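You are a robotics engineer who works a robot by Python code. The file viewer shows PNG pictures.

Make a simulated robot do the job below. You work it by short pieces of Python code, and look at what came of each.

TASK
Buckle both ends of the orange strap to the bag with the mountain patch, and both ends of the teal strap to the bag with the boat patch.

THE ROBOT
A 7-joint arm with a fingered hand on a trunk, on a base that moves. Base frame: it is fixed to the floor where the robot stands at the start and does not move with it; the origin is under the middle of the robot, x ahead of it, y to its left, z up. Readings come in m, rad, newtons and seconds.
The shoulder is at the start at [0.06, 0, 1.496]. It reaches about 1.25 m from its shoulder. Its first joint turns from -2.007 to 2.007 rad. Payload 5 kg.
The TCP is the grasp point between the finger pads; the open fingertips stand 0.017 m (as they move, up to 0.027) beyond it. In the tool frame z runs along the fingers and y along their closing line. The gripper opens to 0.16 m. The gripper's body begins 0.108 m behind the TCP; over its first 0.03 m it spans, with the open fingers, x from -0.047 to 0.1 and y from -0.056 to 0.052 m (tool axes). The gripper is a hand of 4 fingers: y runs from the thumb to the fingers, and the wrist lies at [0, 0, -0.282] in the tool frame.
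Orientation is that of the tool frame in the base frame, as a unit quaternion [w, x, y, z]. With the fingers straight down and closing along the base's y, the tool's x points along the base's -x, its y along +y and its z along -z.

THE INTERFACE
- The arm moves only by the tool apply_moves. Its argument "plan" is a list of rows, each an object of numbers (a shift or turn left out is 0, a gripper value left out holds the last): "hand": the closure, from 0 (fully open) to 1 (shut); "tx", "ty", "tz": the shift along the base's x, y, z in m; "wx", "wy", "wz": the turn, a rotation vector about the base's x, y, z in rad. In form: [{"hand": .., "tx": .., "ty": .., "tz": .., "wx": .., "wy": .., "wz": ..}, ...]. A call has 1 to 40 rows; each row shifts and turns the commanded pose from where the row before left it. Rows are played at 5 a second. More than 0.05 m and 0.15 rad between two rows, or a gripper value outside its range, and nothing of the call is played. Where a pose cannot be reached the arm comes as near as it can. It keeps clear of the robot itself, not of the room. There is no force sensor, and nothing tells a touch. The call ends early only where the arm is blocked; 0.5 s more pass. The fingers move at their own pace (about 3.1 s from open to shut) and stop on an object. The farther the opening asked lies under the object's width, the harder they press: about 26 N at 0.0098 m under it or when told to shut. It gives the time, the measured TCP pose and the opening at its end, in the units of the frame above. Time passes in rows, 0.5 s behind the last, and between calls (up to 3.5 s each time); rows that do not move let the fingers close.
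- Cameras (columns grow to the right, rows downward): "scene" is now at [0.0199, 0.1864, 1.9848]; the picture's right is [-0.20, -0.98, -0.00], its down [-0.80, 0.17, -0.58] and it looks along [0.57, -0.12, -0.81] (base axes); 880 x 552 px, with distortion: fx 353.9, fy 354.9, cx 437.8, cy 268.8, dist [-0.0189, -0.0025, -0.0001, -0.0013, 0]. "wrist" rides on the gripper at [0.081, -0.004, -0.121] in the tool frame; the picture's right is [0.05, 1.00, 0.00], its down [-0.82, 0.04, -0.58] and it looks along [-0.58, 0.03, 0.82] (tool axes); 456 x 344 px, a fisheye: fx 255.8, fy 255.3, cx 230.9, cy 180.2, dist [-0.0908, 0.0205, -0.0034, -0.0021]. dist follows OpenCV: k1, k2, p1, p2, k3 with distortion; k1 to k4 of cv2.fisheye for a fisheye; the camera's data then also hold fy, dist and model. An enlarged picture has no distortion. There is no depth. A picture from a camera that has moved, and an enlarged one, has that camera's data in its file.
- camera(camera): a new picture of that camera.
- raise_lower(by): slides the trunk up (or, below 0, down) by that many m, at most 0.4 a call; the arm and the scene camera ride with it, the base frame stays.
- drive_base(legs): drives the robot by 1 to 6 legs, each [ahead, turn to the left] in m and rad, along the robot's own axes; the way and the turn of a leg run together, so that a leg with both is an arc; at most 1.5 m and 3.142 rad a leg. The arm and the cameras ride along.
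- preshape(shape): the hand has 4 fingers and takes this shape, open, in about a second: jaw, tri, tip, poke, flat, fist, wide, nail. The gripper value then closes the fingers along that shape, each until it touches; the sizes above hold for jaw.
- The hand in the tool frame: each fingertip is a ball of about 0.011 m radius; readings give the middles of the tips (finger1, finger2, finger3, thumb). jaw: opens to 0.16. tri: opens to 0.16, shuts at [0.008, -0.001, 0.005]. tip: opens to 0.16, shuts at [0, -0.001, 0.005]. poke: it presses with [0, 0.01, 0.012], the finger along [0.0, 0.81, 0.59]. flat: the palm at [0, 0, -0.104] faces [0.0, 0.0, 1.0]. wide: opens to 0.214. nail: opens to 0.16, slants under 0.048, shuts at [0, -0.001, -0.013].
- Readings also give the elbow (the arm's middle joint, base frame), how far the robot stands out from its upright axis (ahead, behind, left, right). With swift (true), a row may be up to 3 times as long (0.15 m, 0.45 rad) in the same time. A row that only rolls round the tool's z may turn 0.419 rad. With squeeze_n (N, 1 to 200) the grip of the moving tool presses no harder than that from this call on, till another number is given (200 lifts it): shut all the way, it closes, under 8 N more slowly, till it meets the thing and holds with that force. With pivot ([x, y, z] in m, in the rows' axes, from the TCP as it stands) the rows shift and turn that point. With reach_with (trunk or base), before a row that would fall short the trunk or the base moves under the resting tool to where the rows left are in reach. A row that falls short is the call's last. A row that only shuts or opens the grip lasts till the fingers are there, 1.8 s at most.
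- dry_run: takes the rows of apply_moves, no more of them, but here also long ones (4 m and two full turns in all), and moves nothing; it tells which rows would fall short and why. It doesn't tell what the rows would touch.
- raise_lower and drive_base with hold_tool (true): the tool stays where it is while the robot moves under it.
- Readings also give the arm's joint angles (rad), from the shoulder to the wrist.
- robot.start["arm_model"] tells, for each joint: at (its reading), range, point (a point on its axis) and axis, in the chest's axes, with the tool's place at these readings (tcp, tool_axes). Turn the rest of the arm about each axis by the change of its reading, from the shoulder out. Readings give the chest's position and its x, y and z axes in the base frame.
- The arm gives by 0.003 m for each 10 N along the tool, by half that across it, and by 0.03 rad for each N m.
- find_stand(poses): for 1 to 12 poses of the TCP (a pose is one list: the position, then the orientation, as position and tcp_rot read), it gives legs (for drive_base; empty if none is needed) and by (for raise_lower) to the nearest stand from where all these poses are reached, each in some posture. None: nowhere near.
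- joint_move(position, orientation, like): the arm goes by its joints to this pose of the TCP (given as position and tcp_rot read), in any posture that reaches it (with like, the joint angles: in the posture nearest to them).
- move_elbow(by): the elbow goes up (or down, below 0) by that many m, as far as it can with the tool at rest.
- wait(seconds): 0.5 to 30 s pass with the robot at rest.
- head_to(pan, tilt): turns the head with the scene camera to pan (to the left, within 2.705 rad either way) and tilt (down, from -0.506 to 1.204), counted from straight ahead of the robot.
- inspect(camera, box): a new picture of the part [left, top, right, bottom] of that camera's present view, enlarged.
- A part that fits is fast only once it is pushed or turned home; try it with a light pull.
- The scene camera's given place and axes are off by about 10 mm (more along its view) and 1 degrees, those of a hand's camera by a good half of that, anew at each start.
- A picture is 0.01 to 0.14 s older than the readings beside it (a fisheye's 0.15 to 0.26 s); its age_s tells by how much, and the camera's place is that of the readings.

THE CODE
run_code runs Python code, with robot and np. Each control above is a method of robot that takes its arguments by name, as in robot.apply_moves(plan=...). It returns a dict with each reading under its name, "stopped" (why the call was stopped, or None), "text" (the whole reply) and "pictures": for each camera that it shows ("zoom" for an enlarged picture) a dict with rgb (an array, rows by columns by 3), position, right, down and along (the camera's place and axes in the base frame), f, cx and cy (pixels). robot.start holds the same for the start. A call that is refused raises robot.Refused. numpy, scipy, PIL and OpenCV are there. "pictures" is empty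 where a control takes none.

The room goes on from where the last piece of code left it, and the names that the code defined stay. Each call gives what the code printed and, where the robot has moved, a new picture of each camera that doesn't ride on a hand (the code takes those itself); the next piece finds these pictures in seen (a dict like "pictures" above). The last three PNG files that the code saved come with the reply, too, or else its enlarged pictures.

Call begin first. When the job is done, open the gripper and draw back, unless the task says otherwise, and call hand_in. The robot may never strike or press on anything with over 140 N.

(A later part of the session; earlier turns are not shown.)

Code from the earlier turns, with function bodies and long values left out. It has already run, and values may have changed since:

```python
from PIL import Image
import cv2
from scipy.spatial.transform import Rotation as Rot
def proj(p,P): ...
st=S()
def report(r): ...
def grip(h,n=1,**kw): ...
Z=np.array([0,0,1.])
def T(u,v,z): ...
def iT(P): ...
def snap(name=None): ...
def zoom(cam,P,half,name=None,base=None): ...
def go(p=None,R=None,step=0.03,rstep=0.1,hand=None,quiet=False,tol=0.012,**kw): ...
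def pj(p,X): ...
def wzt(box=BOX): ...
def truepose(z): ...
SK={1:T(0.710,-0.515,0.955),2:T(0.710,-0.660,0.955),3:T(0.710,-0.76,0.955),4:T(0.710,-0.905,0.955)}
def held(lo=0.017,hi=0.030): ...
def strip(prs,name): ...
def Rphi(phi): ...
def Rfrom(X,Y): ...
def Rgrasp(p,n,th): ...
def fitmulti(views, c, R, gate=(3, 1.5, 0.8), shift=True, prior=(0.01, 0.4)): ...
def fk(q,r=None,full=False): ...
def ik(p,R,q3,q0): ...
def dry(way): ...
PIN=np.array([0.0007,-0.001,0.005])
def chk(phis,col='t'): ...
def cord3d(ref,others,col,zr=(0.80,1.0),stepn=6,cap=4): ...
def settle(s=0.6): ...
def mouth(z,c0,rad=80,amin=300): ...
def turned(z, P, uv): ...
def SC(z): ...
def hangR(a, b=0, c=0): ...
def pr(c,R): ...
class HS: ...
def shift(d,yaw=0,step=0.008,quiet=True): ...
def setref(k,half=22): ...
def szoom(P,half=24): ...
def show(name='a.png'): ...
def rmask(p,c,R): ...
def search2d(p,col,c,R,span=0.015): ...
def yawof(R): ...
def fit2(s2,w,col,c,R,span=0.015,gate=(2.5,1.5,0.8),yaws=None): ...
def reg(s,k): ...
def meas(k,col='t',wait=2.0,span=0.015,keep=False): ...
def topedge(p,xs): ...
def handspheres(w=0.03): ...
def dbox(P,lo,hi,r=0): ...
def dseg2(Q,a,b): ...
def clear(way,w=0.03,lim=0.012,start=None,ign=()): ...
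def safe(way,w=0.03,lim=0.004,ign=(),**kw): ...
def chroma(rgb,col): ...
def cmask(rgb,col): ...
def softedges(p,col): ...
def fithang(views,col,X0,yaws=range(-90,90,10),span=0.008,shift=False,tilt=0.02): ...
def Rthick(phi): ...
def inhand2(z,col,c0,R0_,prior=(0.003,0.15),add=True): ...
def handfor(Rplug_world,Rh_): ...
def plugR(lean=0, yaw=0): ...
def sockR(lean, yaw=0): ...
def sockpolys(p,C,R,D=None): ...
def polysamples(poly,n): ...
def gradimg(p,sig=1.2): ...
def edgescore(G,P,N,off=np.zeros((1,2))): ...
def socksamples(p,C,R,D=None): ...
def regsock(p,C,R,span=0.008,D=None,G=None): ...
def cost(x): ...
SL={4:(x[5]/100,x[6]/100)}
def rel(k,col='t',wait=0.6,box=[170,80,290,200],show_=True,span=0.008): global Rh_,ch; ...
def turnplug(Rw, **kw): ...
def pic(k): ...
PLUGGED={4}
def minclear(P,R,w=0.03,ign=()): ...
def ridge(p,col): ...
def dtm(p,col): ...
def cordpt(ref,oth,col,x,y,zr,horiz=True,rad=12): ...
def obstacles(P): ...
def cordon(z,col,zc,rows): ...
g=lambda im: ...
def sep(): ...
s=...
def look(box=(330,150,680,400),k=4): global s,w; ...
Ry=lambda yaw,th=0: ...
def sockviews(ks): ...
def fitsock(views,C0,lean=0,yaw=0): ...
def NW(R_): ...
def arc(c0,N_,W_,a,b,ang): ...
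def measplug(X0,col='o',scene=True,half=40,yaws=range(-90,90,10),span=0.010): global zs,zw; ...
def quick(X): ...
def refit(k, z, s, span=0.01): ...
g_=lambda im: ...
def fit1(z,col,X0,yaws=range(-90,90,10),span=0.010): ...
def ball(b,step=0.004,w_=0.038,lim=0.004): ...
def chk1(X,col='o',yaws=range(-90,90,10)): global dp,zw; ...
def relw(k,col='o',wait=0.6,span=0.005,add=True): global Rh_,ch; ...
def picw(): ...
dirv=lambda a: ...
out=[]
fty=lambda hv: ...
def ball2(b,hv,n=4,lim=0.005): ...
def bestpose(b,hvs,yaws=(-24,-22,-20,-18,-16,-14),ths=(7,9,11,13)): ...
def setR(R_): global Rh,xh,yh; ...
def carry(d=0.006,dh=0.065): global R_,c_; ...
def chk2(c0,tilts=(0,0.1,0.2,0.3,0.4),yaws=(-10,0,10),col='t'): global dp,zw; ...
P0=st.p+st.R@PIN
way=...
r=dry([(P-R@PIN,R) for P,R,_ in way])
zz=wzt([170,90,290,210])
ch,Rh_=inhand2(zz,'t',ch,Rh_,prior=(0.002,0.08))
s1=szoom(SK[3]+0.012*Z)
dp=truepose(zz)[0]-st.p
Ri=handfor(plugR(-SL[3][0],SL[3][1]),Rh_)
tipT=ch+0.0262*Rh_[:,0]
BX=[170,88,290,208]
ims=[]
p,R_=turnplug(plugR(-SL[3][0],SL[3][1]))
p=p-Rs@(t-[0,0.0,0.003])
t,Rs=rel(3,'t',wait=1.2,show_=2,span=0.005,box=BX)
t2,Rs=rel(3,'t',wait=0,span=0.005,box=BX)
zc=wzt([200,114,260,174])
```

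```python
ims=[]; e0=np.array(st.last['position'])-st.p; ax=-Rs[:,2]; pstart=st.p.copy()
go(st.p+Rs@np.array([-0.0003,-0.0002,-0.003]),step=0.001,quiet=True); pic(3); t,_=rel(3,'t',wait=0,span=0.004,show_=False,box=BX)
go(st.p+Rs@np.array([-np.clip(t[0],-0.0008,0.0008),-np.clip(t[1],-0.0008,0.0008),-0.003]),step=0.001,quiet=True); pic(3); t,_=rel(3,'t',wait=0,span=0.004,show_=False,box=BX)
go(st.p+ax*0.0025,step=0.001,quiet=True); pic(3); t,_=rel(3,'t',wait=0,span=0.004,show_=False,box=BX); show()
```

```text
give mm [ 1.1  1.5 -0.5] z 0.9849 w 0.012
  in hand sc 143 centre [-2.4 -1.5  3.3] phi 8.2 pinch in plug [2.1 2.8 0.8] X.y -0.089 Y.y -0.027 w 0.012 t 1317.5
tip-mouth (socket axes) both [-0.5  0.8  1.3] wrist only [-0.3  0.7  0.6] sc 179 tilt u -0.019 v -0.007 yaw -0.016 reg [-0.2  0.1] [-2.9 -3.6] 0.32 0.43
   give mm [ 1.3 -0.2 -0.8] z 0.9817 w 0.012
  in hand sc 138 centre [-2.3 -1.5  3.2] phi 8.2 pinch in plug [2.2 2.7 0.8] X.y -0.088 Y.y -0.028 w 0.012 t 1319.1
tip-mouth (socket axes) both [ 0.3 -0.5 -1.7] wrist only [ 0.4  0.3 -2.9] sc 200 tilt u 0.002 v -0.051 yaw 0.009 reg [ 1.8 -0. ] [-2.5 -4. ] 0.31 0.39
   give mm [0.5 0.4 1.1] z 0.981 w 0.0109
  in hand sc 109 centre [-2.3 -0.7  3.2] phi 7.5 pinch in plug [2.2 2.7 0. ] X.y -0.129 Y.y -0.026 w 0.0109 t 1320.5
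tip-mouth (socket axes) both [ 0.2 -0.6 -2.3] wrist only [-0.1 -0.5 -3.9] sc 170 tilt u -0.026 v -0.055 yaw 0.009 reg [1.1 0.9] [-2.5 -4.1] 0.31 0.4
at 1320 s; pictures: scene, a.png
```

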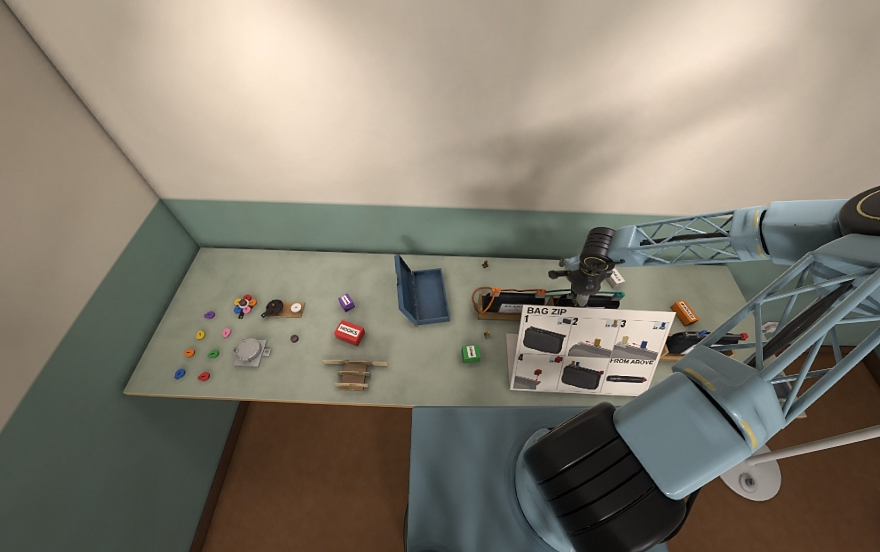

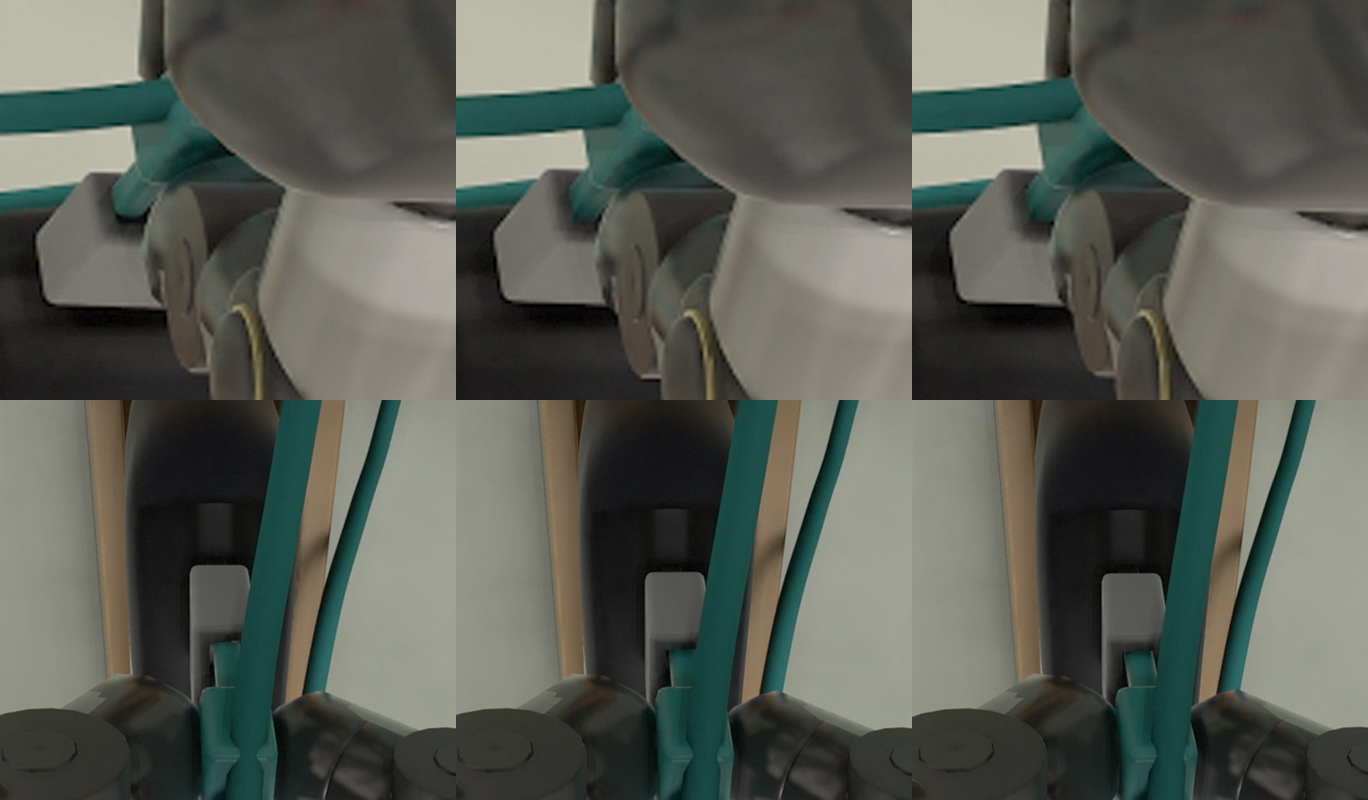

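```python
print(st.last['fingertips']); settle(0.5); print(st.last['fingertips'],st.last['gripper_width'])
zc=wzt([200,114,260,174]); a=cv2.resize(np.clip(255*(zc['rgb']/255.)**0.5,0,255).astype(np.uint8),(800,800),interpolation=cv2.INTER_CUBIC)
s1=szoom(SK[3]+0.005*Z,12); x,y=pj(s1,SK[3][None])[0].astype(int); b=np.clip(255*(s1['rgb']/255.)**0.5,0,255).astype(np.uint8)
b=np.pad(b,((200,200),(200,200),(0,0)))[y+200-200:y+200+140,x+200-200:x+200+140]
ims=[a,cv2.resize(b,(800,800),interpolation=cv2.INTER_CUBIC)]; show()
```

```text
[[0.0299, 0.0959, 0.004], [0.0, 0.0139, 0.0046], [-0.0301, 0.0948, 0.0042], [-0.0002, -0.0163, 0.0029]]
[[0.0299, 0.0959, 0.004], [0.0, 0.0139, 0.0046], [-0.0301, 0.0948, 0.0042], [-0.0002, -0.0163, 0.0029]] 0.0109
at 1321 s; pictures: scene, a.png
```

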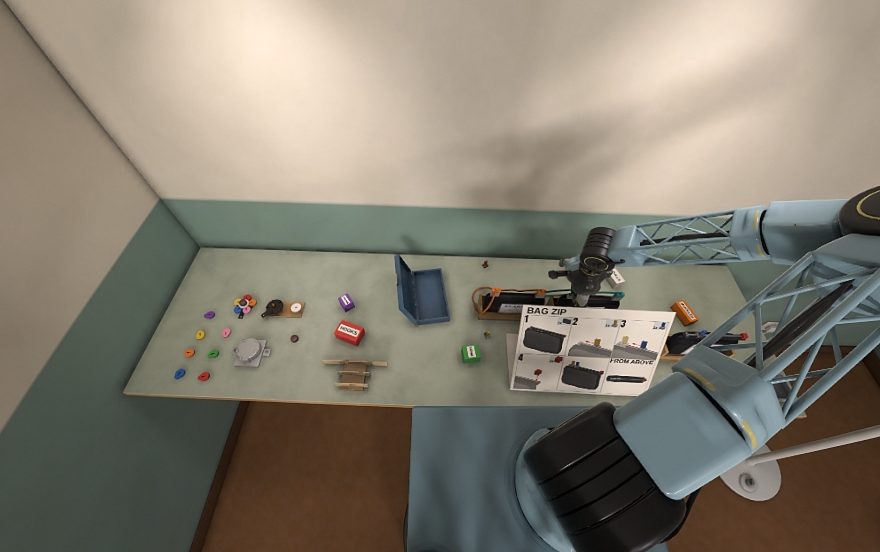

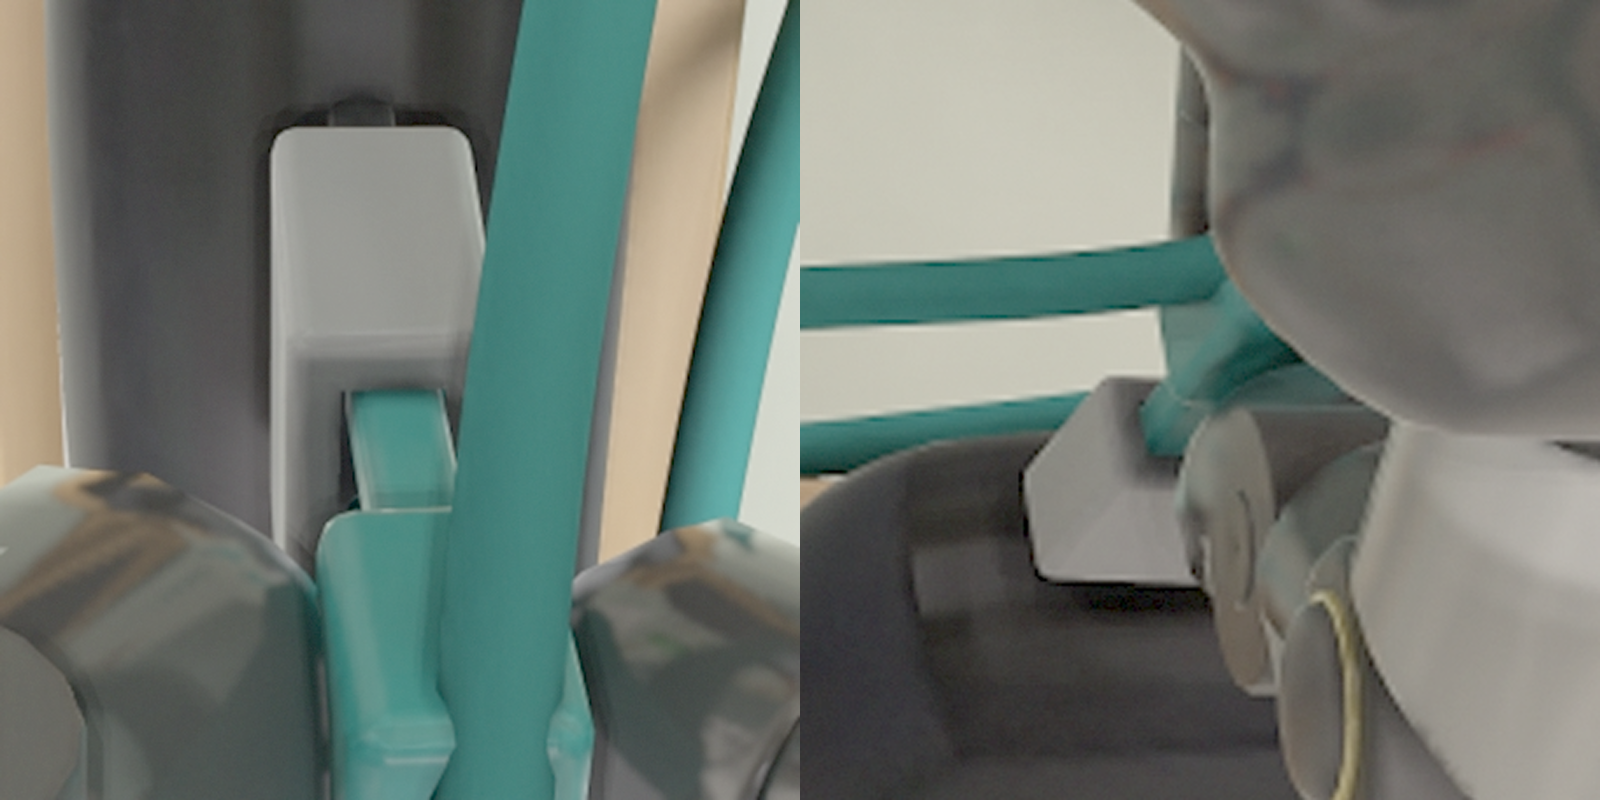

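```python
ims=[]; grip(1.0,3,squeeze_n=22); held(0.003,0.014); pic(3); t,_=rel(3,'t',wait=0,span=0.004,show_=False,box=BX)
go(st.p+ax*0.002,step=0.001,quiet=True); pic(3); t,_=rel(3,'t',wait=0,span=0.004,show_=False,box=BX)
zc=wzt([200,114,260,174]); ims.append(cv2.resize(np.clip(255*(zc['rgb']/255.)**0.5,0,255).astype(np.uint8),(800,800),interpolation=cv2.INTER_CUBIC)); show()
```

```text
grip 1.0 w 0.0095 tips [[0.0297, 0.0951, 0.0052], [0.0004, 0.0127, 0.0054], [-0.0301, 0.0948, 0.0042], [-0.0005, -0.0147, 0.0031]] None
   give mm [0.6 0.4 0.8] z 0.9808 w 0.0095
  in hand sc 87 centre [-2.7 -0.5  3.2] phi 5.2 pinch in plug [ 2.2  3.2 -0.1] X.y -0.116 Y.y -0.039 w 0.0095 t 1322.4
tip-mouth (socket axes) both [ 0.4 -0.3 -1.5] wrist only [ 0.2 -2.  -3.9] sc 152 tilt u -0.018 v -0.067 yaw 0.017 reg [1.4 0.9] [-2.6 -4.2] 0.31 0.4
   give mm [-0.1  2.   1.1] z 0.979 w 0.0095
  in hand sc 103 centre [-2.5 -0.4  3.1] phi 6.3 pinch in plug [ 2.3  3.  -0.2] X.y -0.120 Y.y -0.032 w 0.0095 t 1323.5
tip-mouth (socket axes) both [ 0.3  0.1 -3.6] wrist only [-0.2 -0.5 -4.9] sc 165 tilt u -0.016 v -0.051 yaw 0.013 reg [ 0.1 -0.3] [-2.9 -4.1] 0.29 0.39
at 1324 s; pictures: scene, a.png
```

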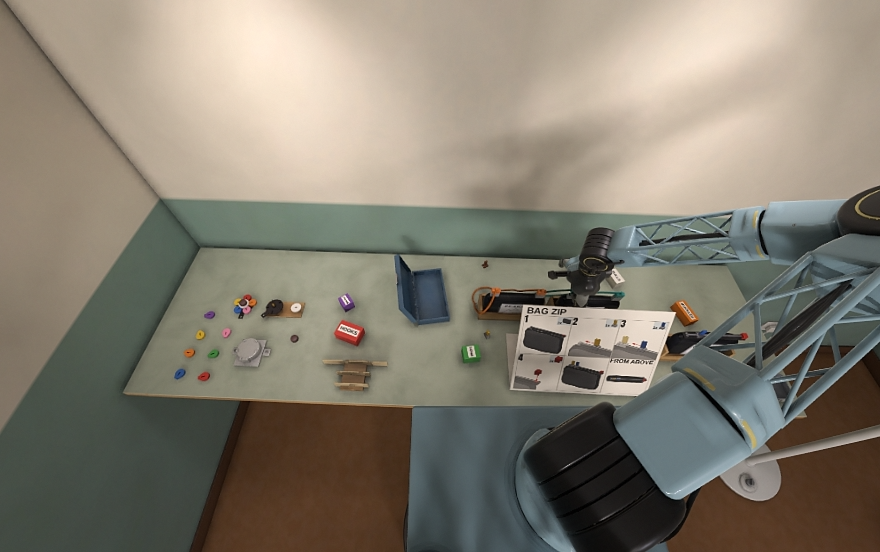

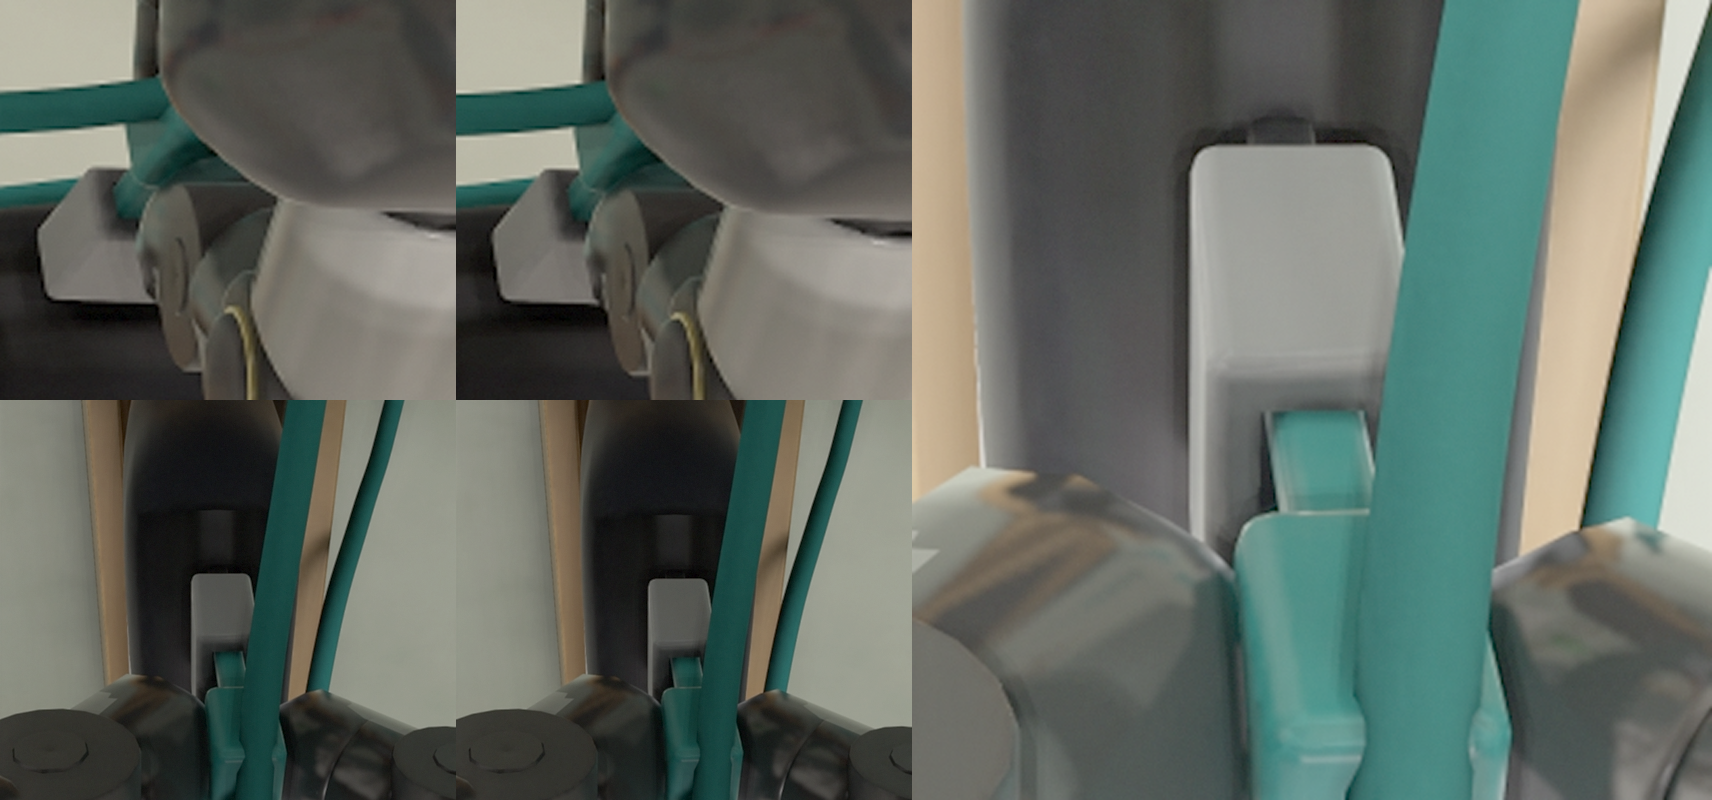

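```python
ims=[]
go(st.p+ax*0.004,step=0.001,quiet=True); picw(); held(0.003,0.014)
grip(1.0,2,squeeze_n=200); held(0.003,0.014)
for d in (0.004,0.003):
    go(st.p+ax*d,step=0.001,quiet=True,tol=0.03); picw(); held(0.003,0.014)
show()
```

```text
give mm [0.5 0.7 1.2] z 0.9752 w 0.0095 total 14.5
grip 1.0 w 0.0095 tips [[0.0297, 0.0951, 0.0032], [0.0004, 0.0127, 0.0054], [-0.0293, 0.0939, 0.0041], [-0.0005, -0.0147, 0.0031]] None
   give mm [-0.6  1.   2.8] z 0.9727 w 0.0096 total 18.5
   give mm [0.5 2.2 4.6] z 0.9716 w 0.0101 total 21.5
at 1329 s; pictures: scene, a.png
```

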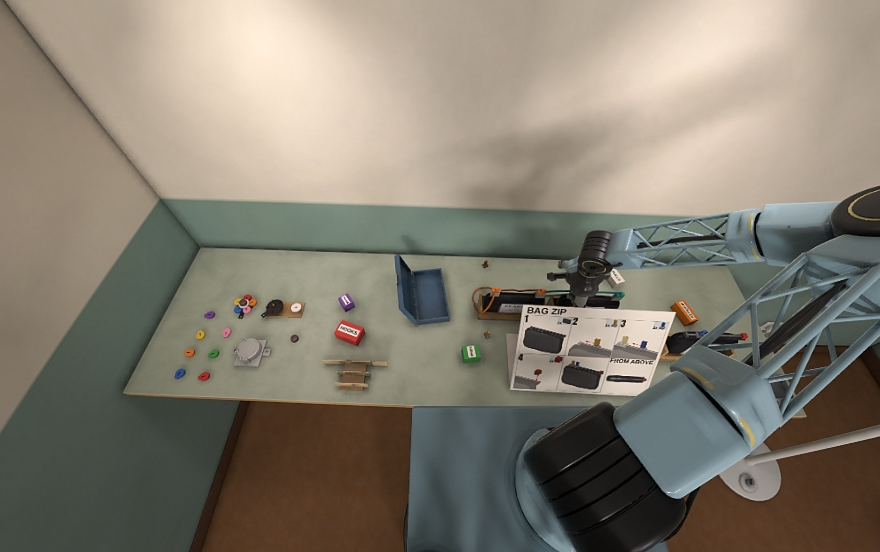

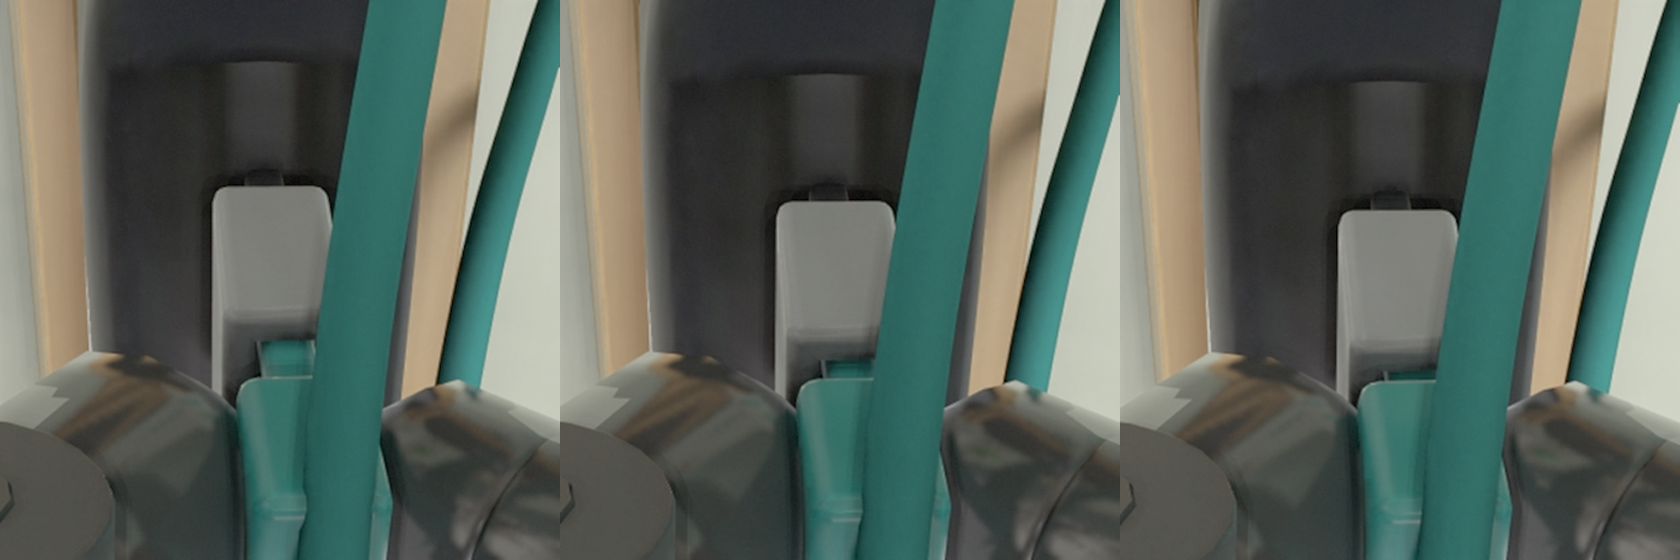

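```python
ims=[]
for d in (0.003,0.003,0.003):
    go(st.p+ax*d,step=0.001,quiet=True,tol=0.03); pic(3); held(0.003,0.014); print('total',(st.p-pstart)@ax)
show()
```

```text
give mm [-0.   0.9  7.7] z 0.9716 w 0.0103
total 0.02449999999999991
   give mm [0.4 1.  5.6] z 0.9666 w 0.0103
total 0.027499999999999903
   give mm [0.1 0.7 8. ] z 0.966 w 0.0105
total 0.030499999999999895
at 1332 s; pictures: scene, a.png
```

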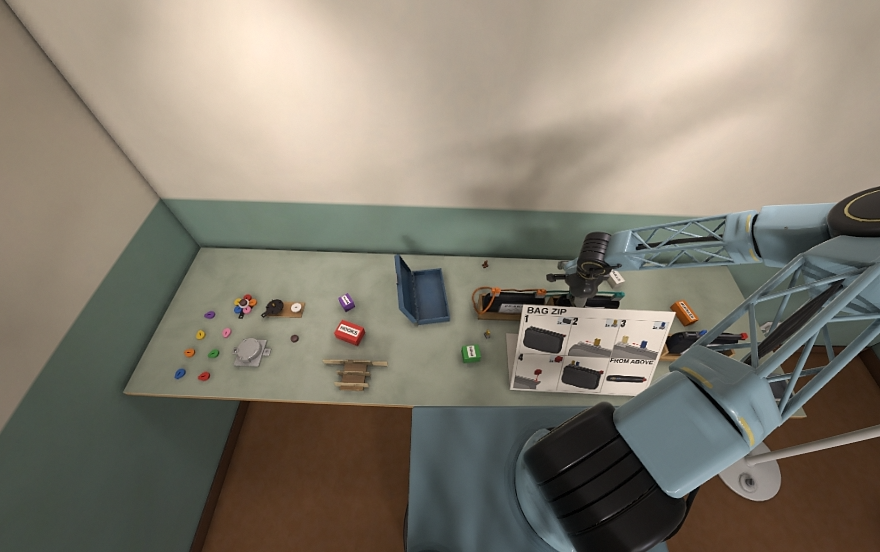

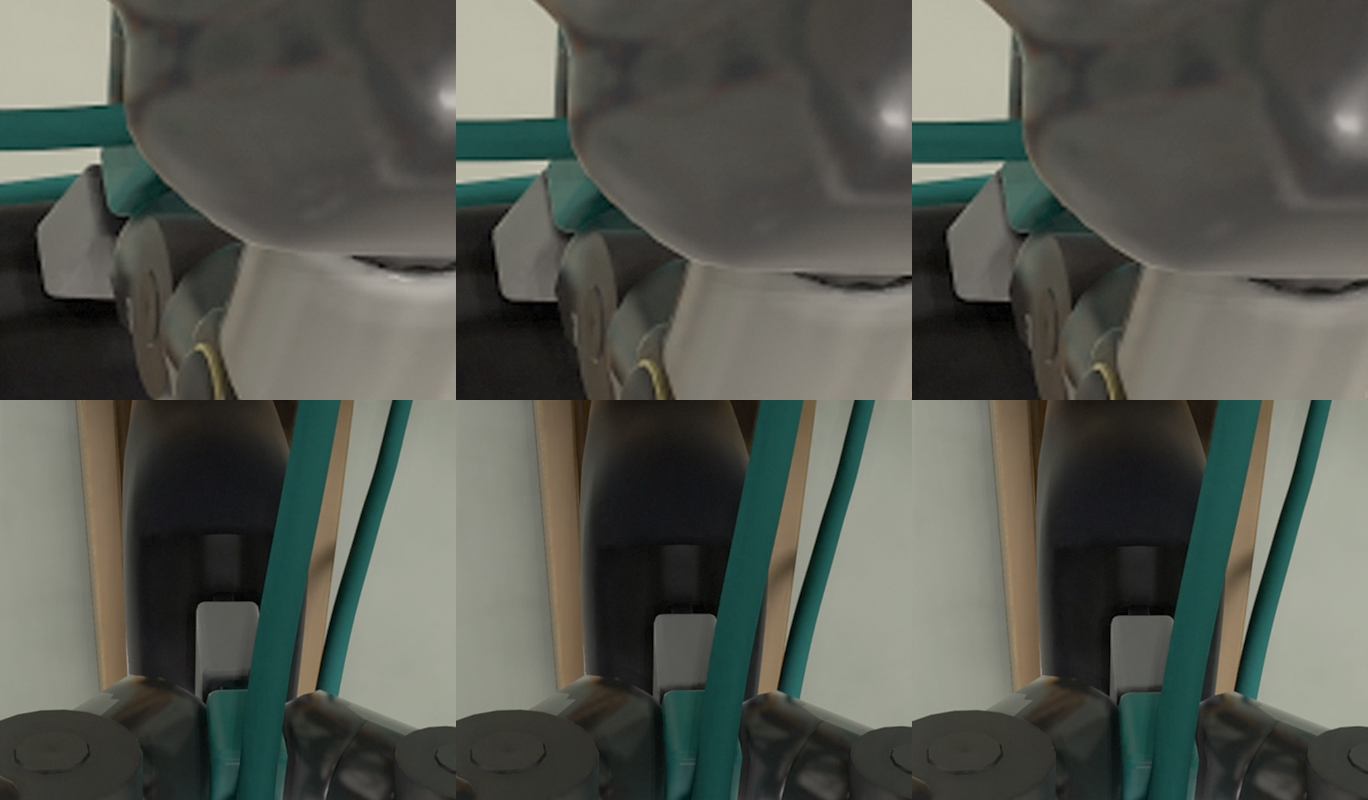

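```python
ims=[]
go(st.p+ax*0.0015,step=0.001,quiet=True,tol=0.03); pic(3)
go(st.p-ax*0.0095,step=0.002,quiet=True,tol=0.03); pic(3)
go(st.p-ax*0.007,step=0.001,quiet=True,tol=0.03); pic(3)
go(st.p+ax*0.006,step=0.001,quiet=True,tol=0.03); pic(3); show()
```

```text
give mm [0.  0.5 9.4] z 0.9659 w 0.0105
   give mm [-1.   1.4  1. ] z 0.9669 w 0.01
   give mm [-0.3 -0.8 -1.1] z 0.9718 w 0.0099
   give mm [-0.7  1.   0.6] z 0.9675 w 0.0099
at 1340 s; pictures: scene, a.png
```

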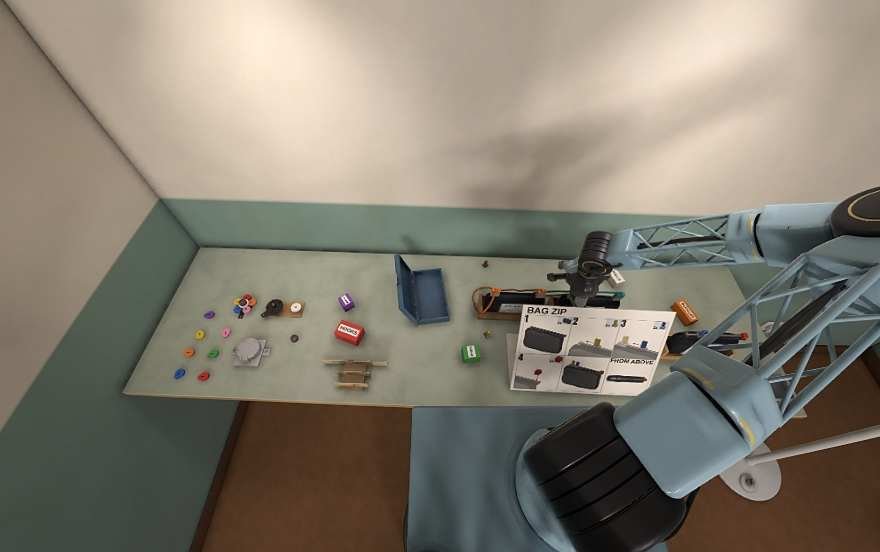

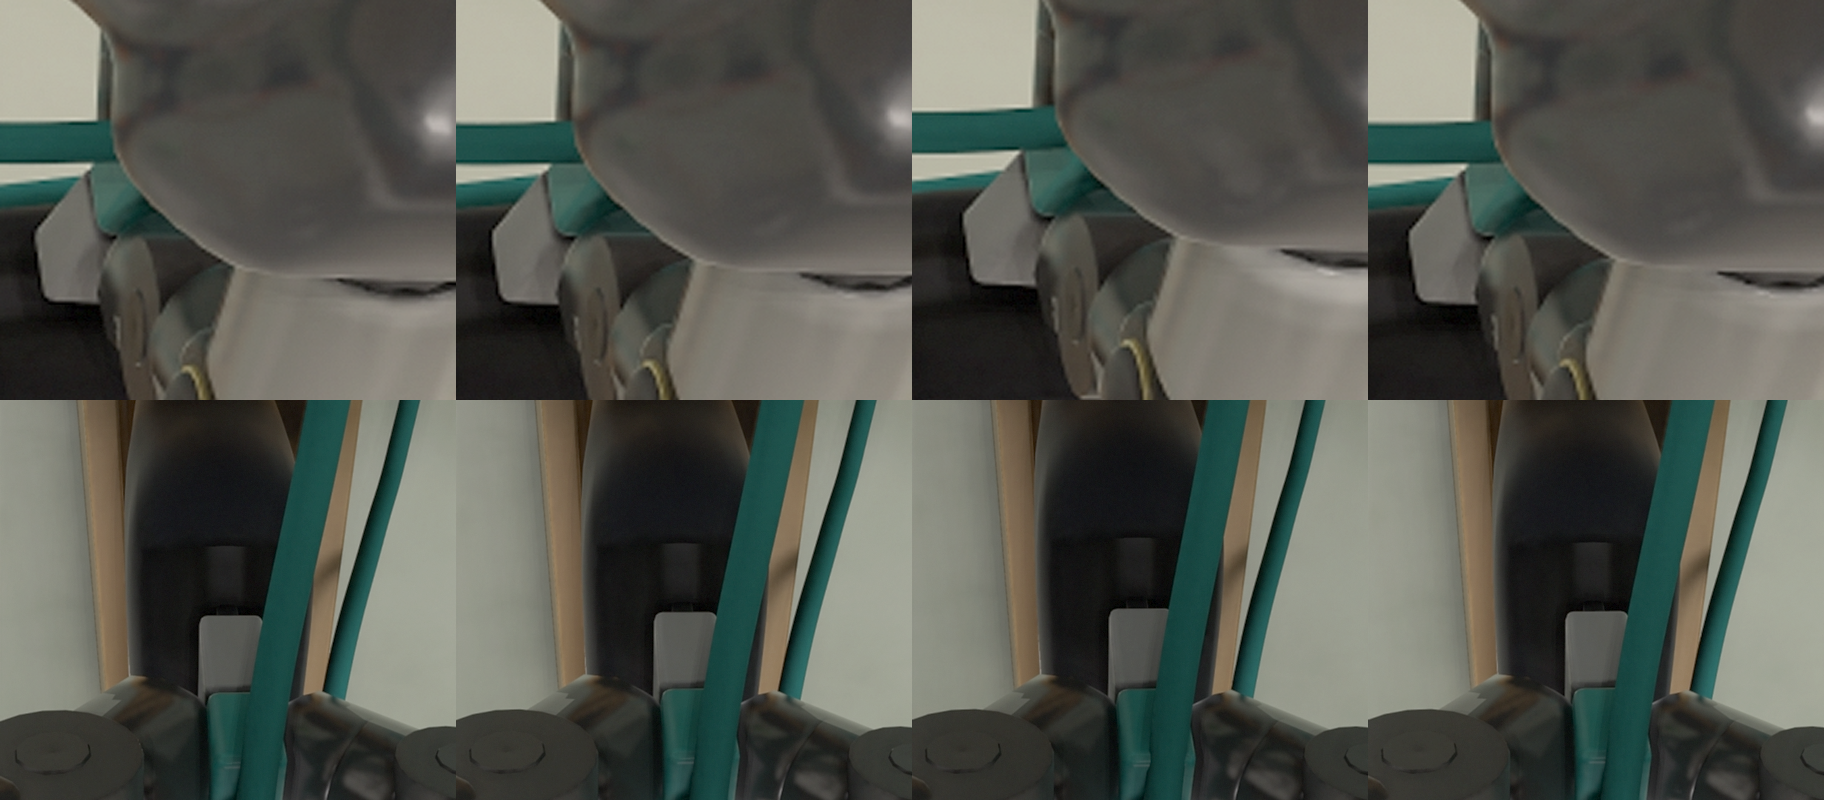

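```python
go(st.p+ax*0.0005,step=0.001,quiet=True,tol=0.03); grip(0.82,4,squeeze_n=10); go(st.p-ax*0.07,step=0.008,quiet=True); PLUGGED.add(3)
grip(0.4,4)
way=[(T(0.74,-0.77,1.10),Ry(60,5),0.015),(T(0.78,-0.80,1.10),Ry(0,8),0.015),(T(0.815,-0.83,1.03),Ry(0,8),0.012)]
r=dry([(P-R@PIN,R) for P,R,_ in way]); assert 'every row' in r['text']
safe(way,w=0.095,lim=0.012); settle(1.0)
out={}
for k in (3,4): out[k]=g_(zoom('wrist',SK[k]+0.003*Z,36)['rgb'])
w=snap('w.png')
safe([(T(0.815,-0.59,1.03),Ry(0,8),0.02)],w=0.095,lim=0.012); settle(1.0)
for k in (1,2): out[k]=g_(zoom('wrist',SK[k]+0.003*Z,36)['rgb'])
ims=[out[k] for k in (1,2,3,4)]; show()
```

```text
grip 0.82 w 0.0293 tips [[0.0306, 0.125, -0.0145], [0.0002, 0.0255, 0.0065], [-0.03, 0.1247, -0.0149], [-0.0004, -0.027, 0.004]] None
grip 0.4 w 0.0949 tips [[0.0306, 0.125, -0.0145], [-0.0002, 0.058, 0.0063], [-0.03, 0.1247, -0.0149], [-0.0001, -0.0605, 0.0037]] None
4 every row is in reach
fingertips at the last pose, as now bent (base frame): [[1.04, -0.75, 1.042], [0.993, -0.692, 1.024], [0.982, -0.762, 1.05], [0.967, -0.576, 1.027]]
  clearance mm: {'card': (-7, 'thumbK')}
Traceback (most recent call last):
  File "code252", line 5, in <module>
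    safe(way,w=0.095,lim=0.012); settle(1.0)
    ~~~~^^^^^^^^^^^^^^^^^^^^^^^
  File "code126", line 3, in safe
    if m<lim: raise RuntimeError('too close')
              ^^^^^^^^^^^^^^^^^^^^^^^^^^^^^^^
RuntimeError: too close
at 1347 s; pictures: scene
```

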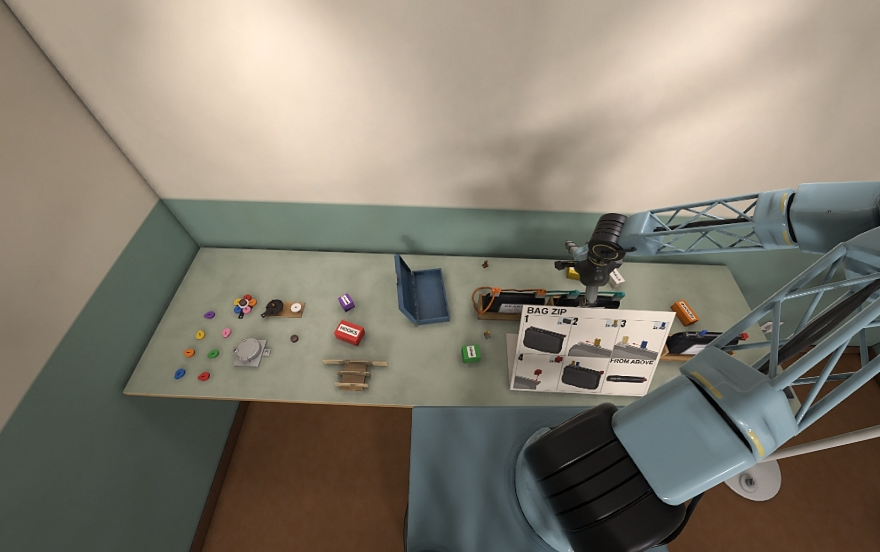

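```python
ims=[]; za=szoom(T(0.59,-0.76,1.063),30); ims.append(za['rgb']); s_old=s
grip(0.7,4); go(st.p+T(0.04,0,0.03),step=0.01,quiet=True); settle(0.8)
zb=szoom(T(0.59,-0.76,1.063),30); ims.append(zb['rgb']); show()
s_new=SC(robot.camera(camera='scene')['pictures']['scene'])
for nm,q in (('before',s_old),('now',s_new)):
    print(nm,q['position'],np.round(proj(q,np.array([T(0.588,-0.575,1.063),T(0.588,-0.99,1.063)])),1).tolist())
Image.fromarray(np.vstack([cv2.resize(q['rgb'][280:410,490:700],None,fx=6,fy=6,interpolation=cv2.INTER_CUBIC) for q in (s_old,s_new)])).save('s.png')
```

```text
grip 0.7 w 0.0485 tips [[0.0306, 0.125, -0.0145], [0.0001, 0.034, 0.0056], [-0.0302, 0.1255, -0.0146], [0.0003, -0.0372, 0.0039]] None
before [ 0.1699 -0.3046  1.903 ] [[526.5, 306.0], [676.2, 310.0]]
now [ 0.1698 -0.3047  1.9029] [[526.5, 306.0], [676.2, 309.9]]
at 1351 s; pictures: scene, a.png, s.png
```

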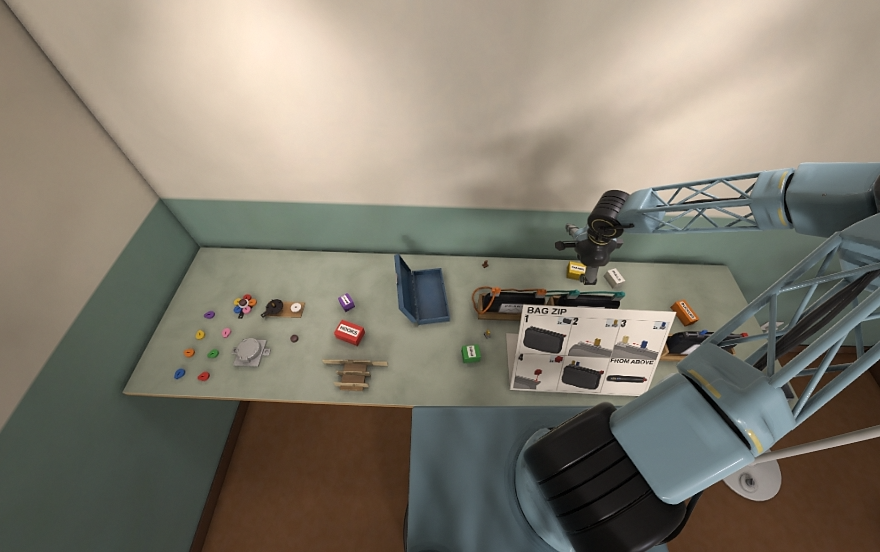

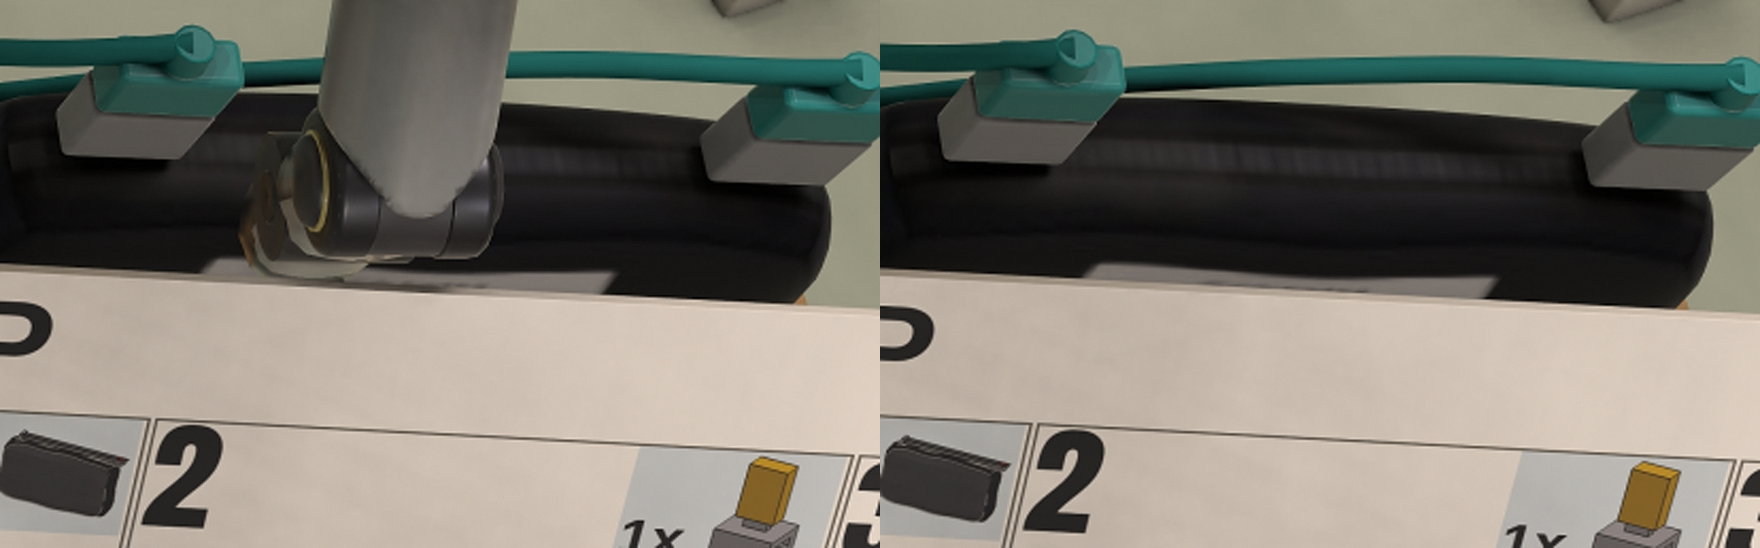

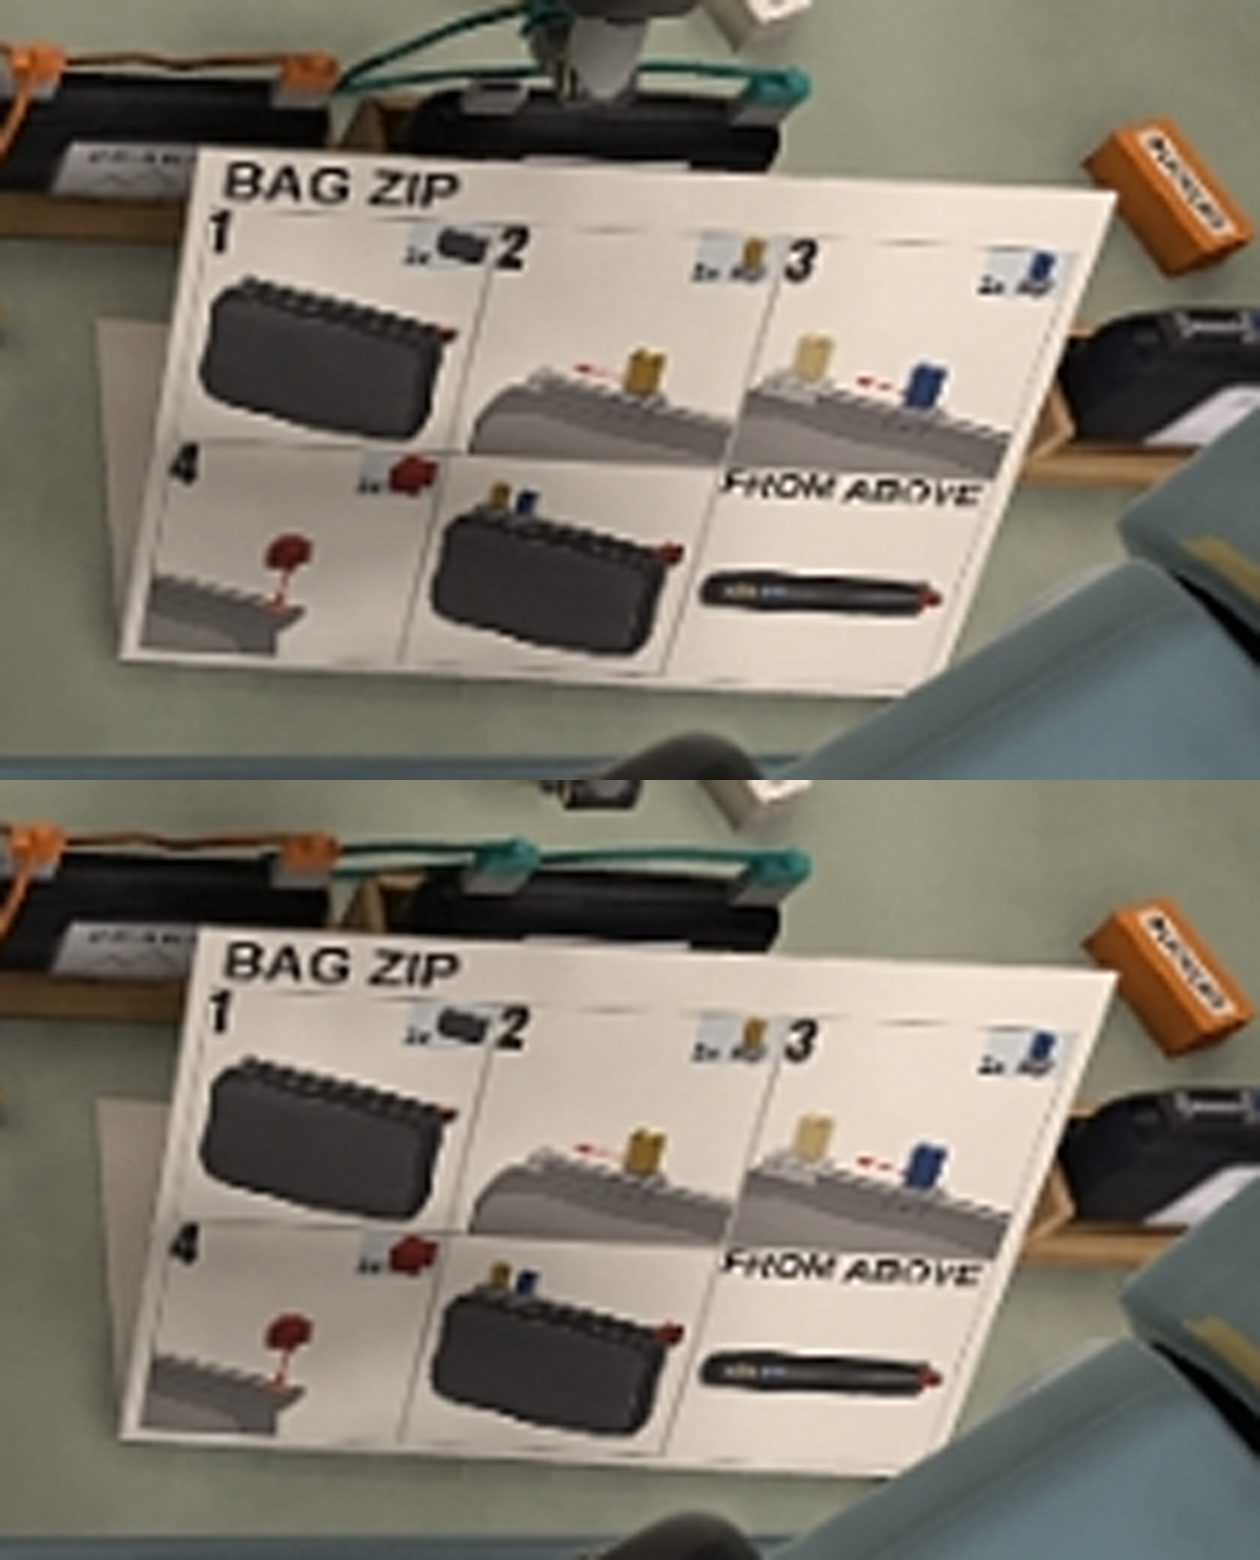

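```python
way=[(T(0.76,-0.77,1.11),Ry(60,5),0.015),(T(0.78,-0.80,1.10),Ry(0,8),0.015),(T(0.815,-0.83,1.03),Ry(0,8),0.012)]
r=dry([(P-R@PIN,R) for P,R,_ in way]); assert 'every row' in r['text']
safe(way,w=0.05,lim=0.012); grip(0.4,4); settle(1.0)
out={}
for k in (3,4): out[k]=g_(zoom('wrist',SK[k]+0.003*Z,36)['rgb'])
w=snap('w.png')
safe([(T(0.815,-0.59,1.03),Ry(0,8),0.02)],w=0.095,lim=0.012); settle(1.0)
for k in (1,2): out[k]=g_(zoom('wrist',SK[k]+0.003*Z,36)['rgb'])
w2=snap('w2.png'); ims=[out[k] for k in (1,2,3,4)]; show()
```

```text
4 every row is in reach
fingertips at the last pose, as now bent (base frame): [[1.04, -0.75, 1.042], [0.988, -0.668, 1.025], [0.982, -0.763, 1.05], [0.973, -0.599, 1.027]]
  clearance mm: {}
grip 0.4 w 0.0952 tips [[0.0306, 0.125, -0.0145], [-0.0002, 0.058, 0.0061], [-0.0302, 0.1255, -0.0146], [-0.0002, -0.0609, 0.0037]] None
  clearance mm: {}
at 1363 s; pictures: scene, w.png, w2.png, a.png
```

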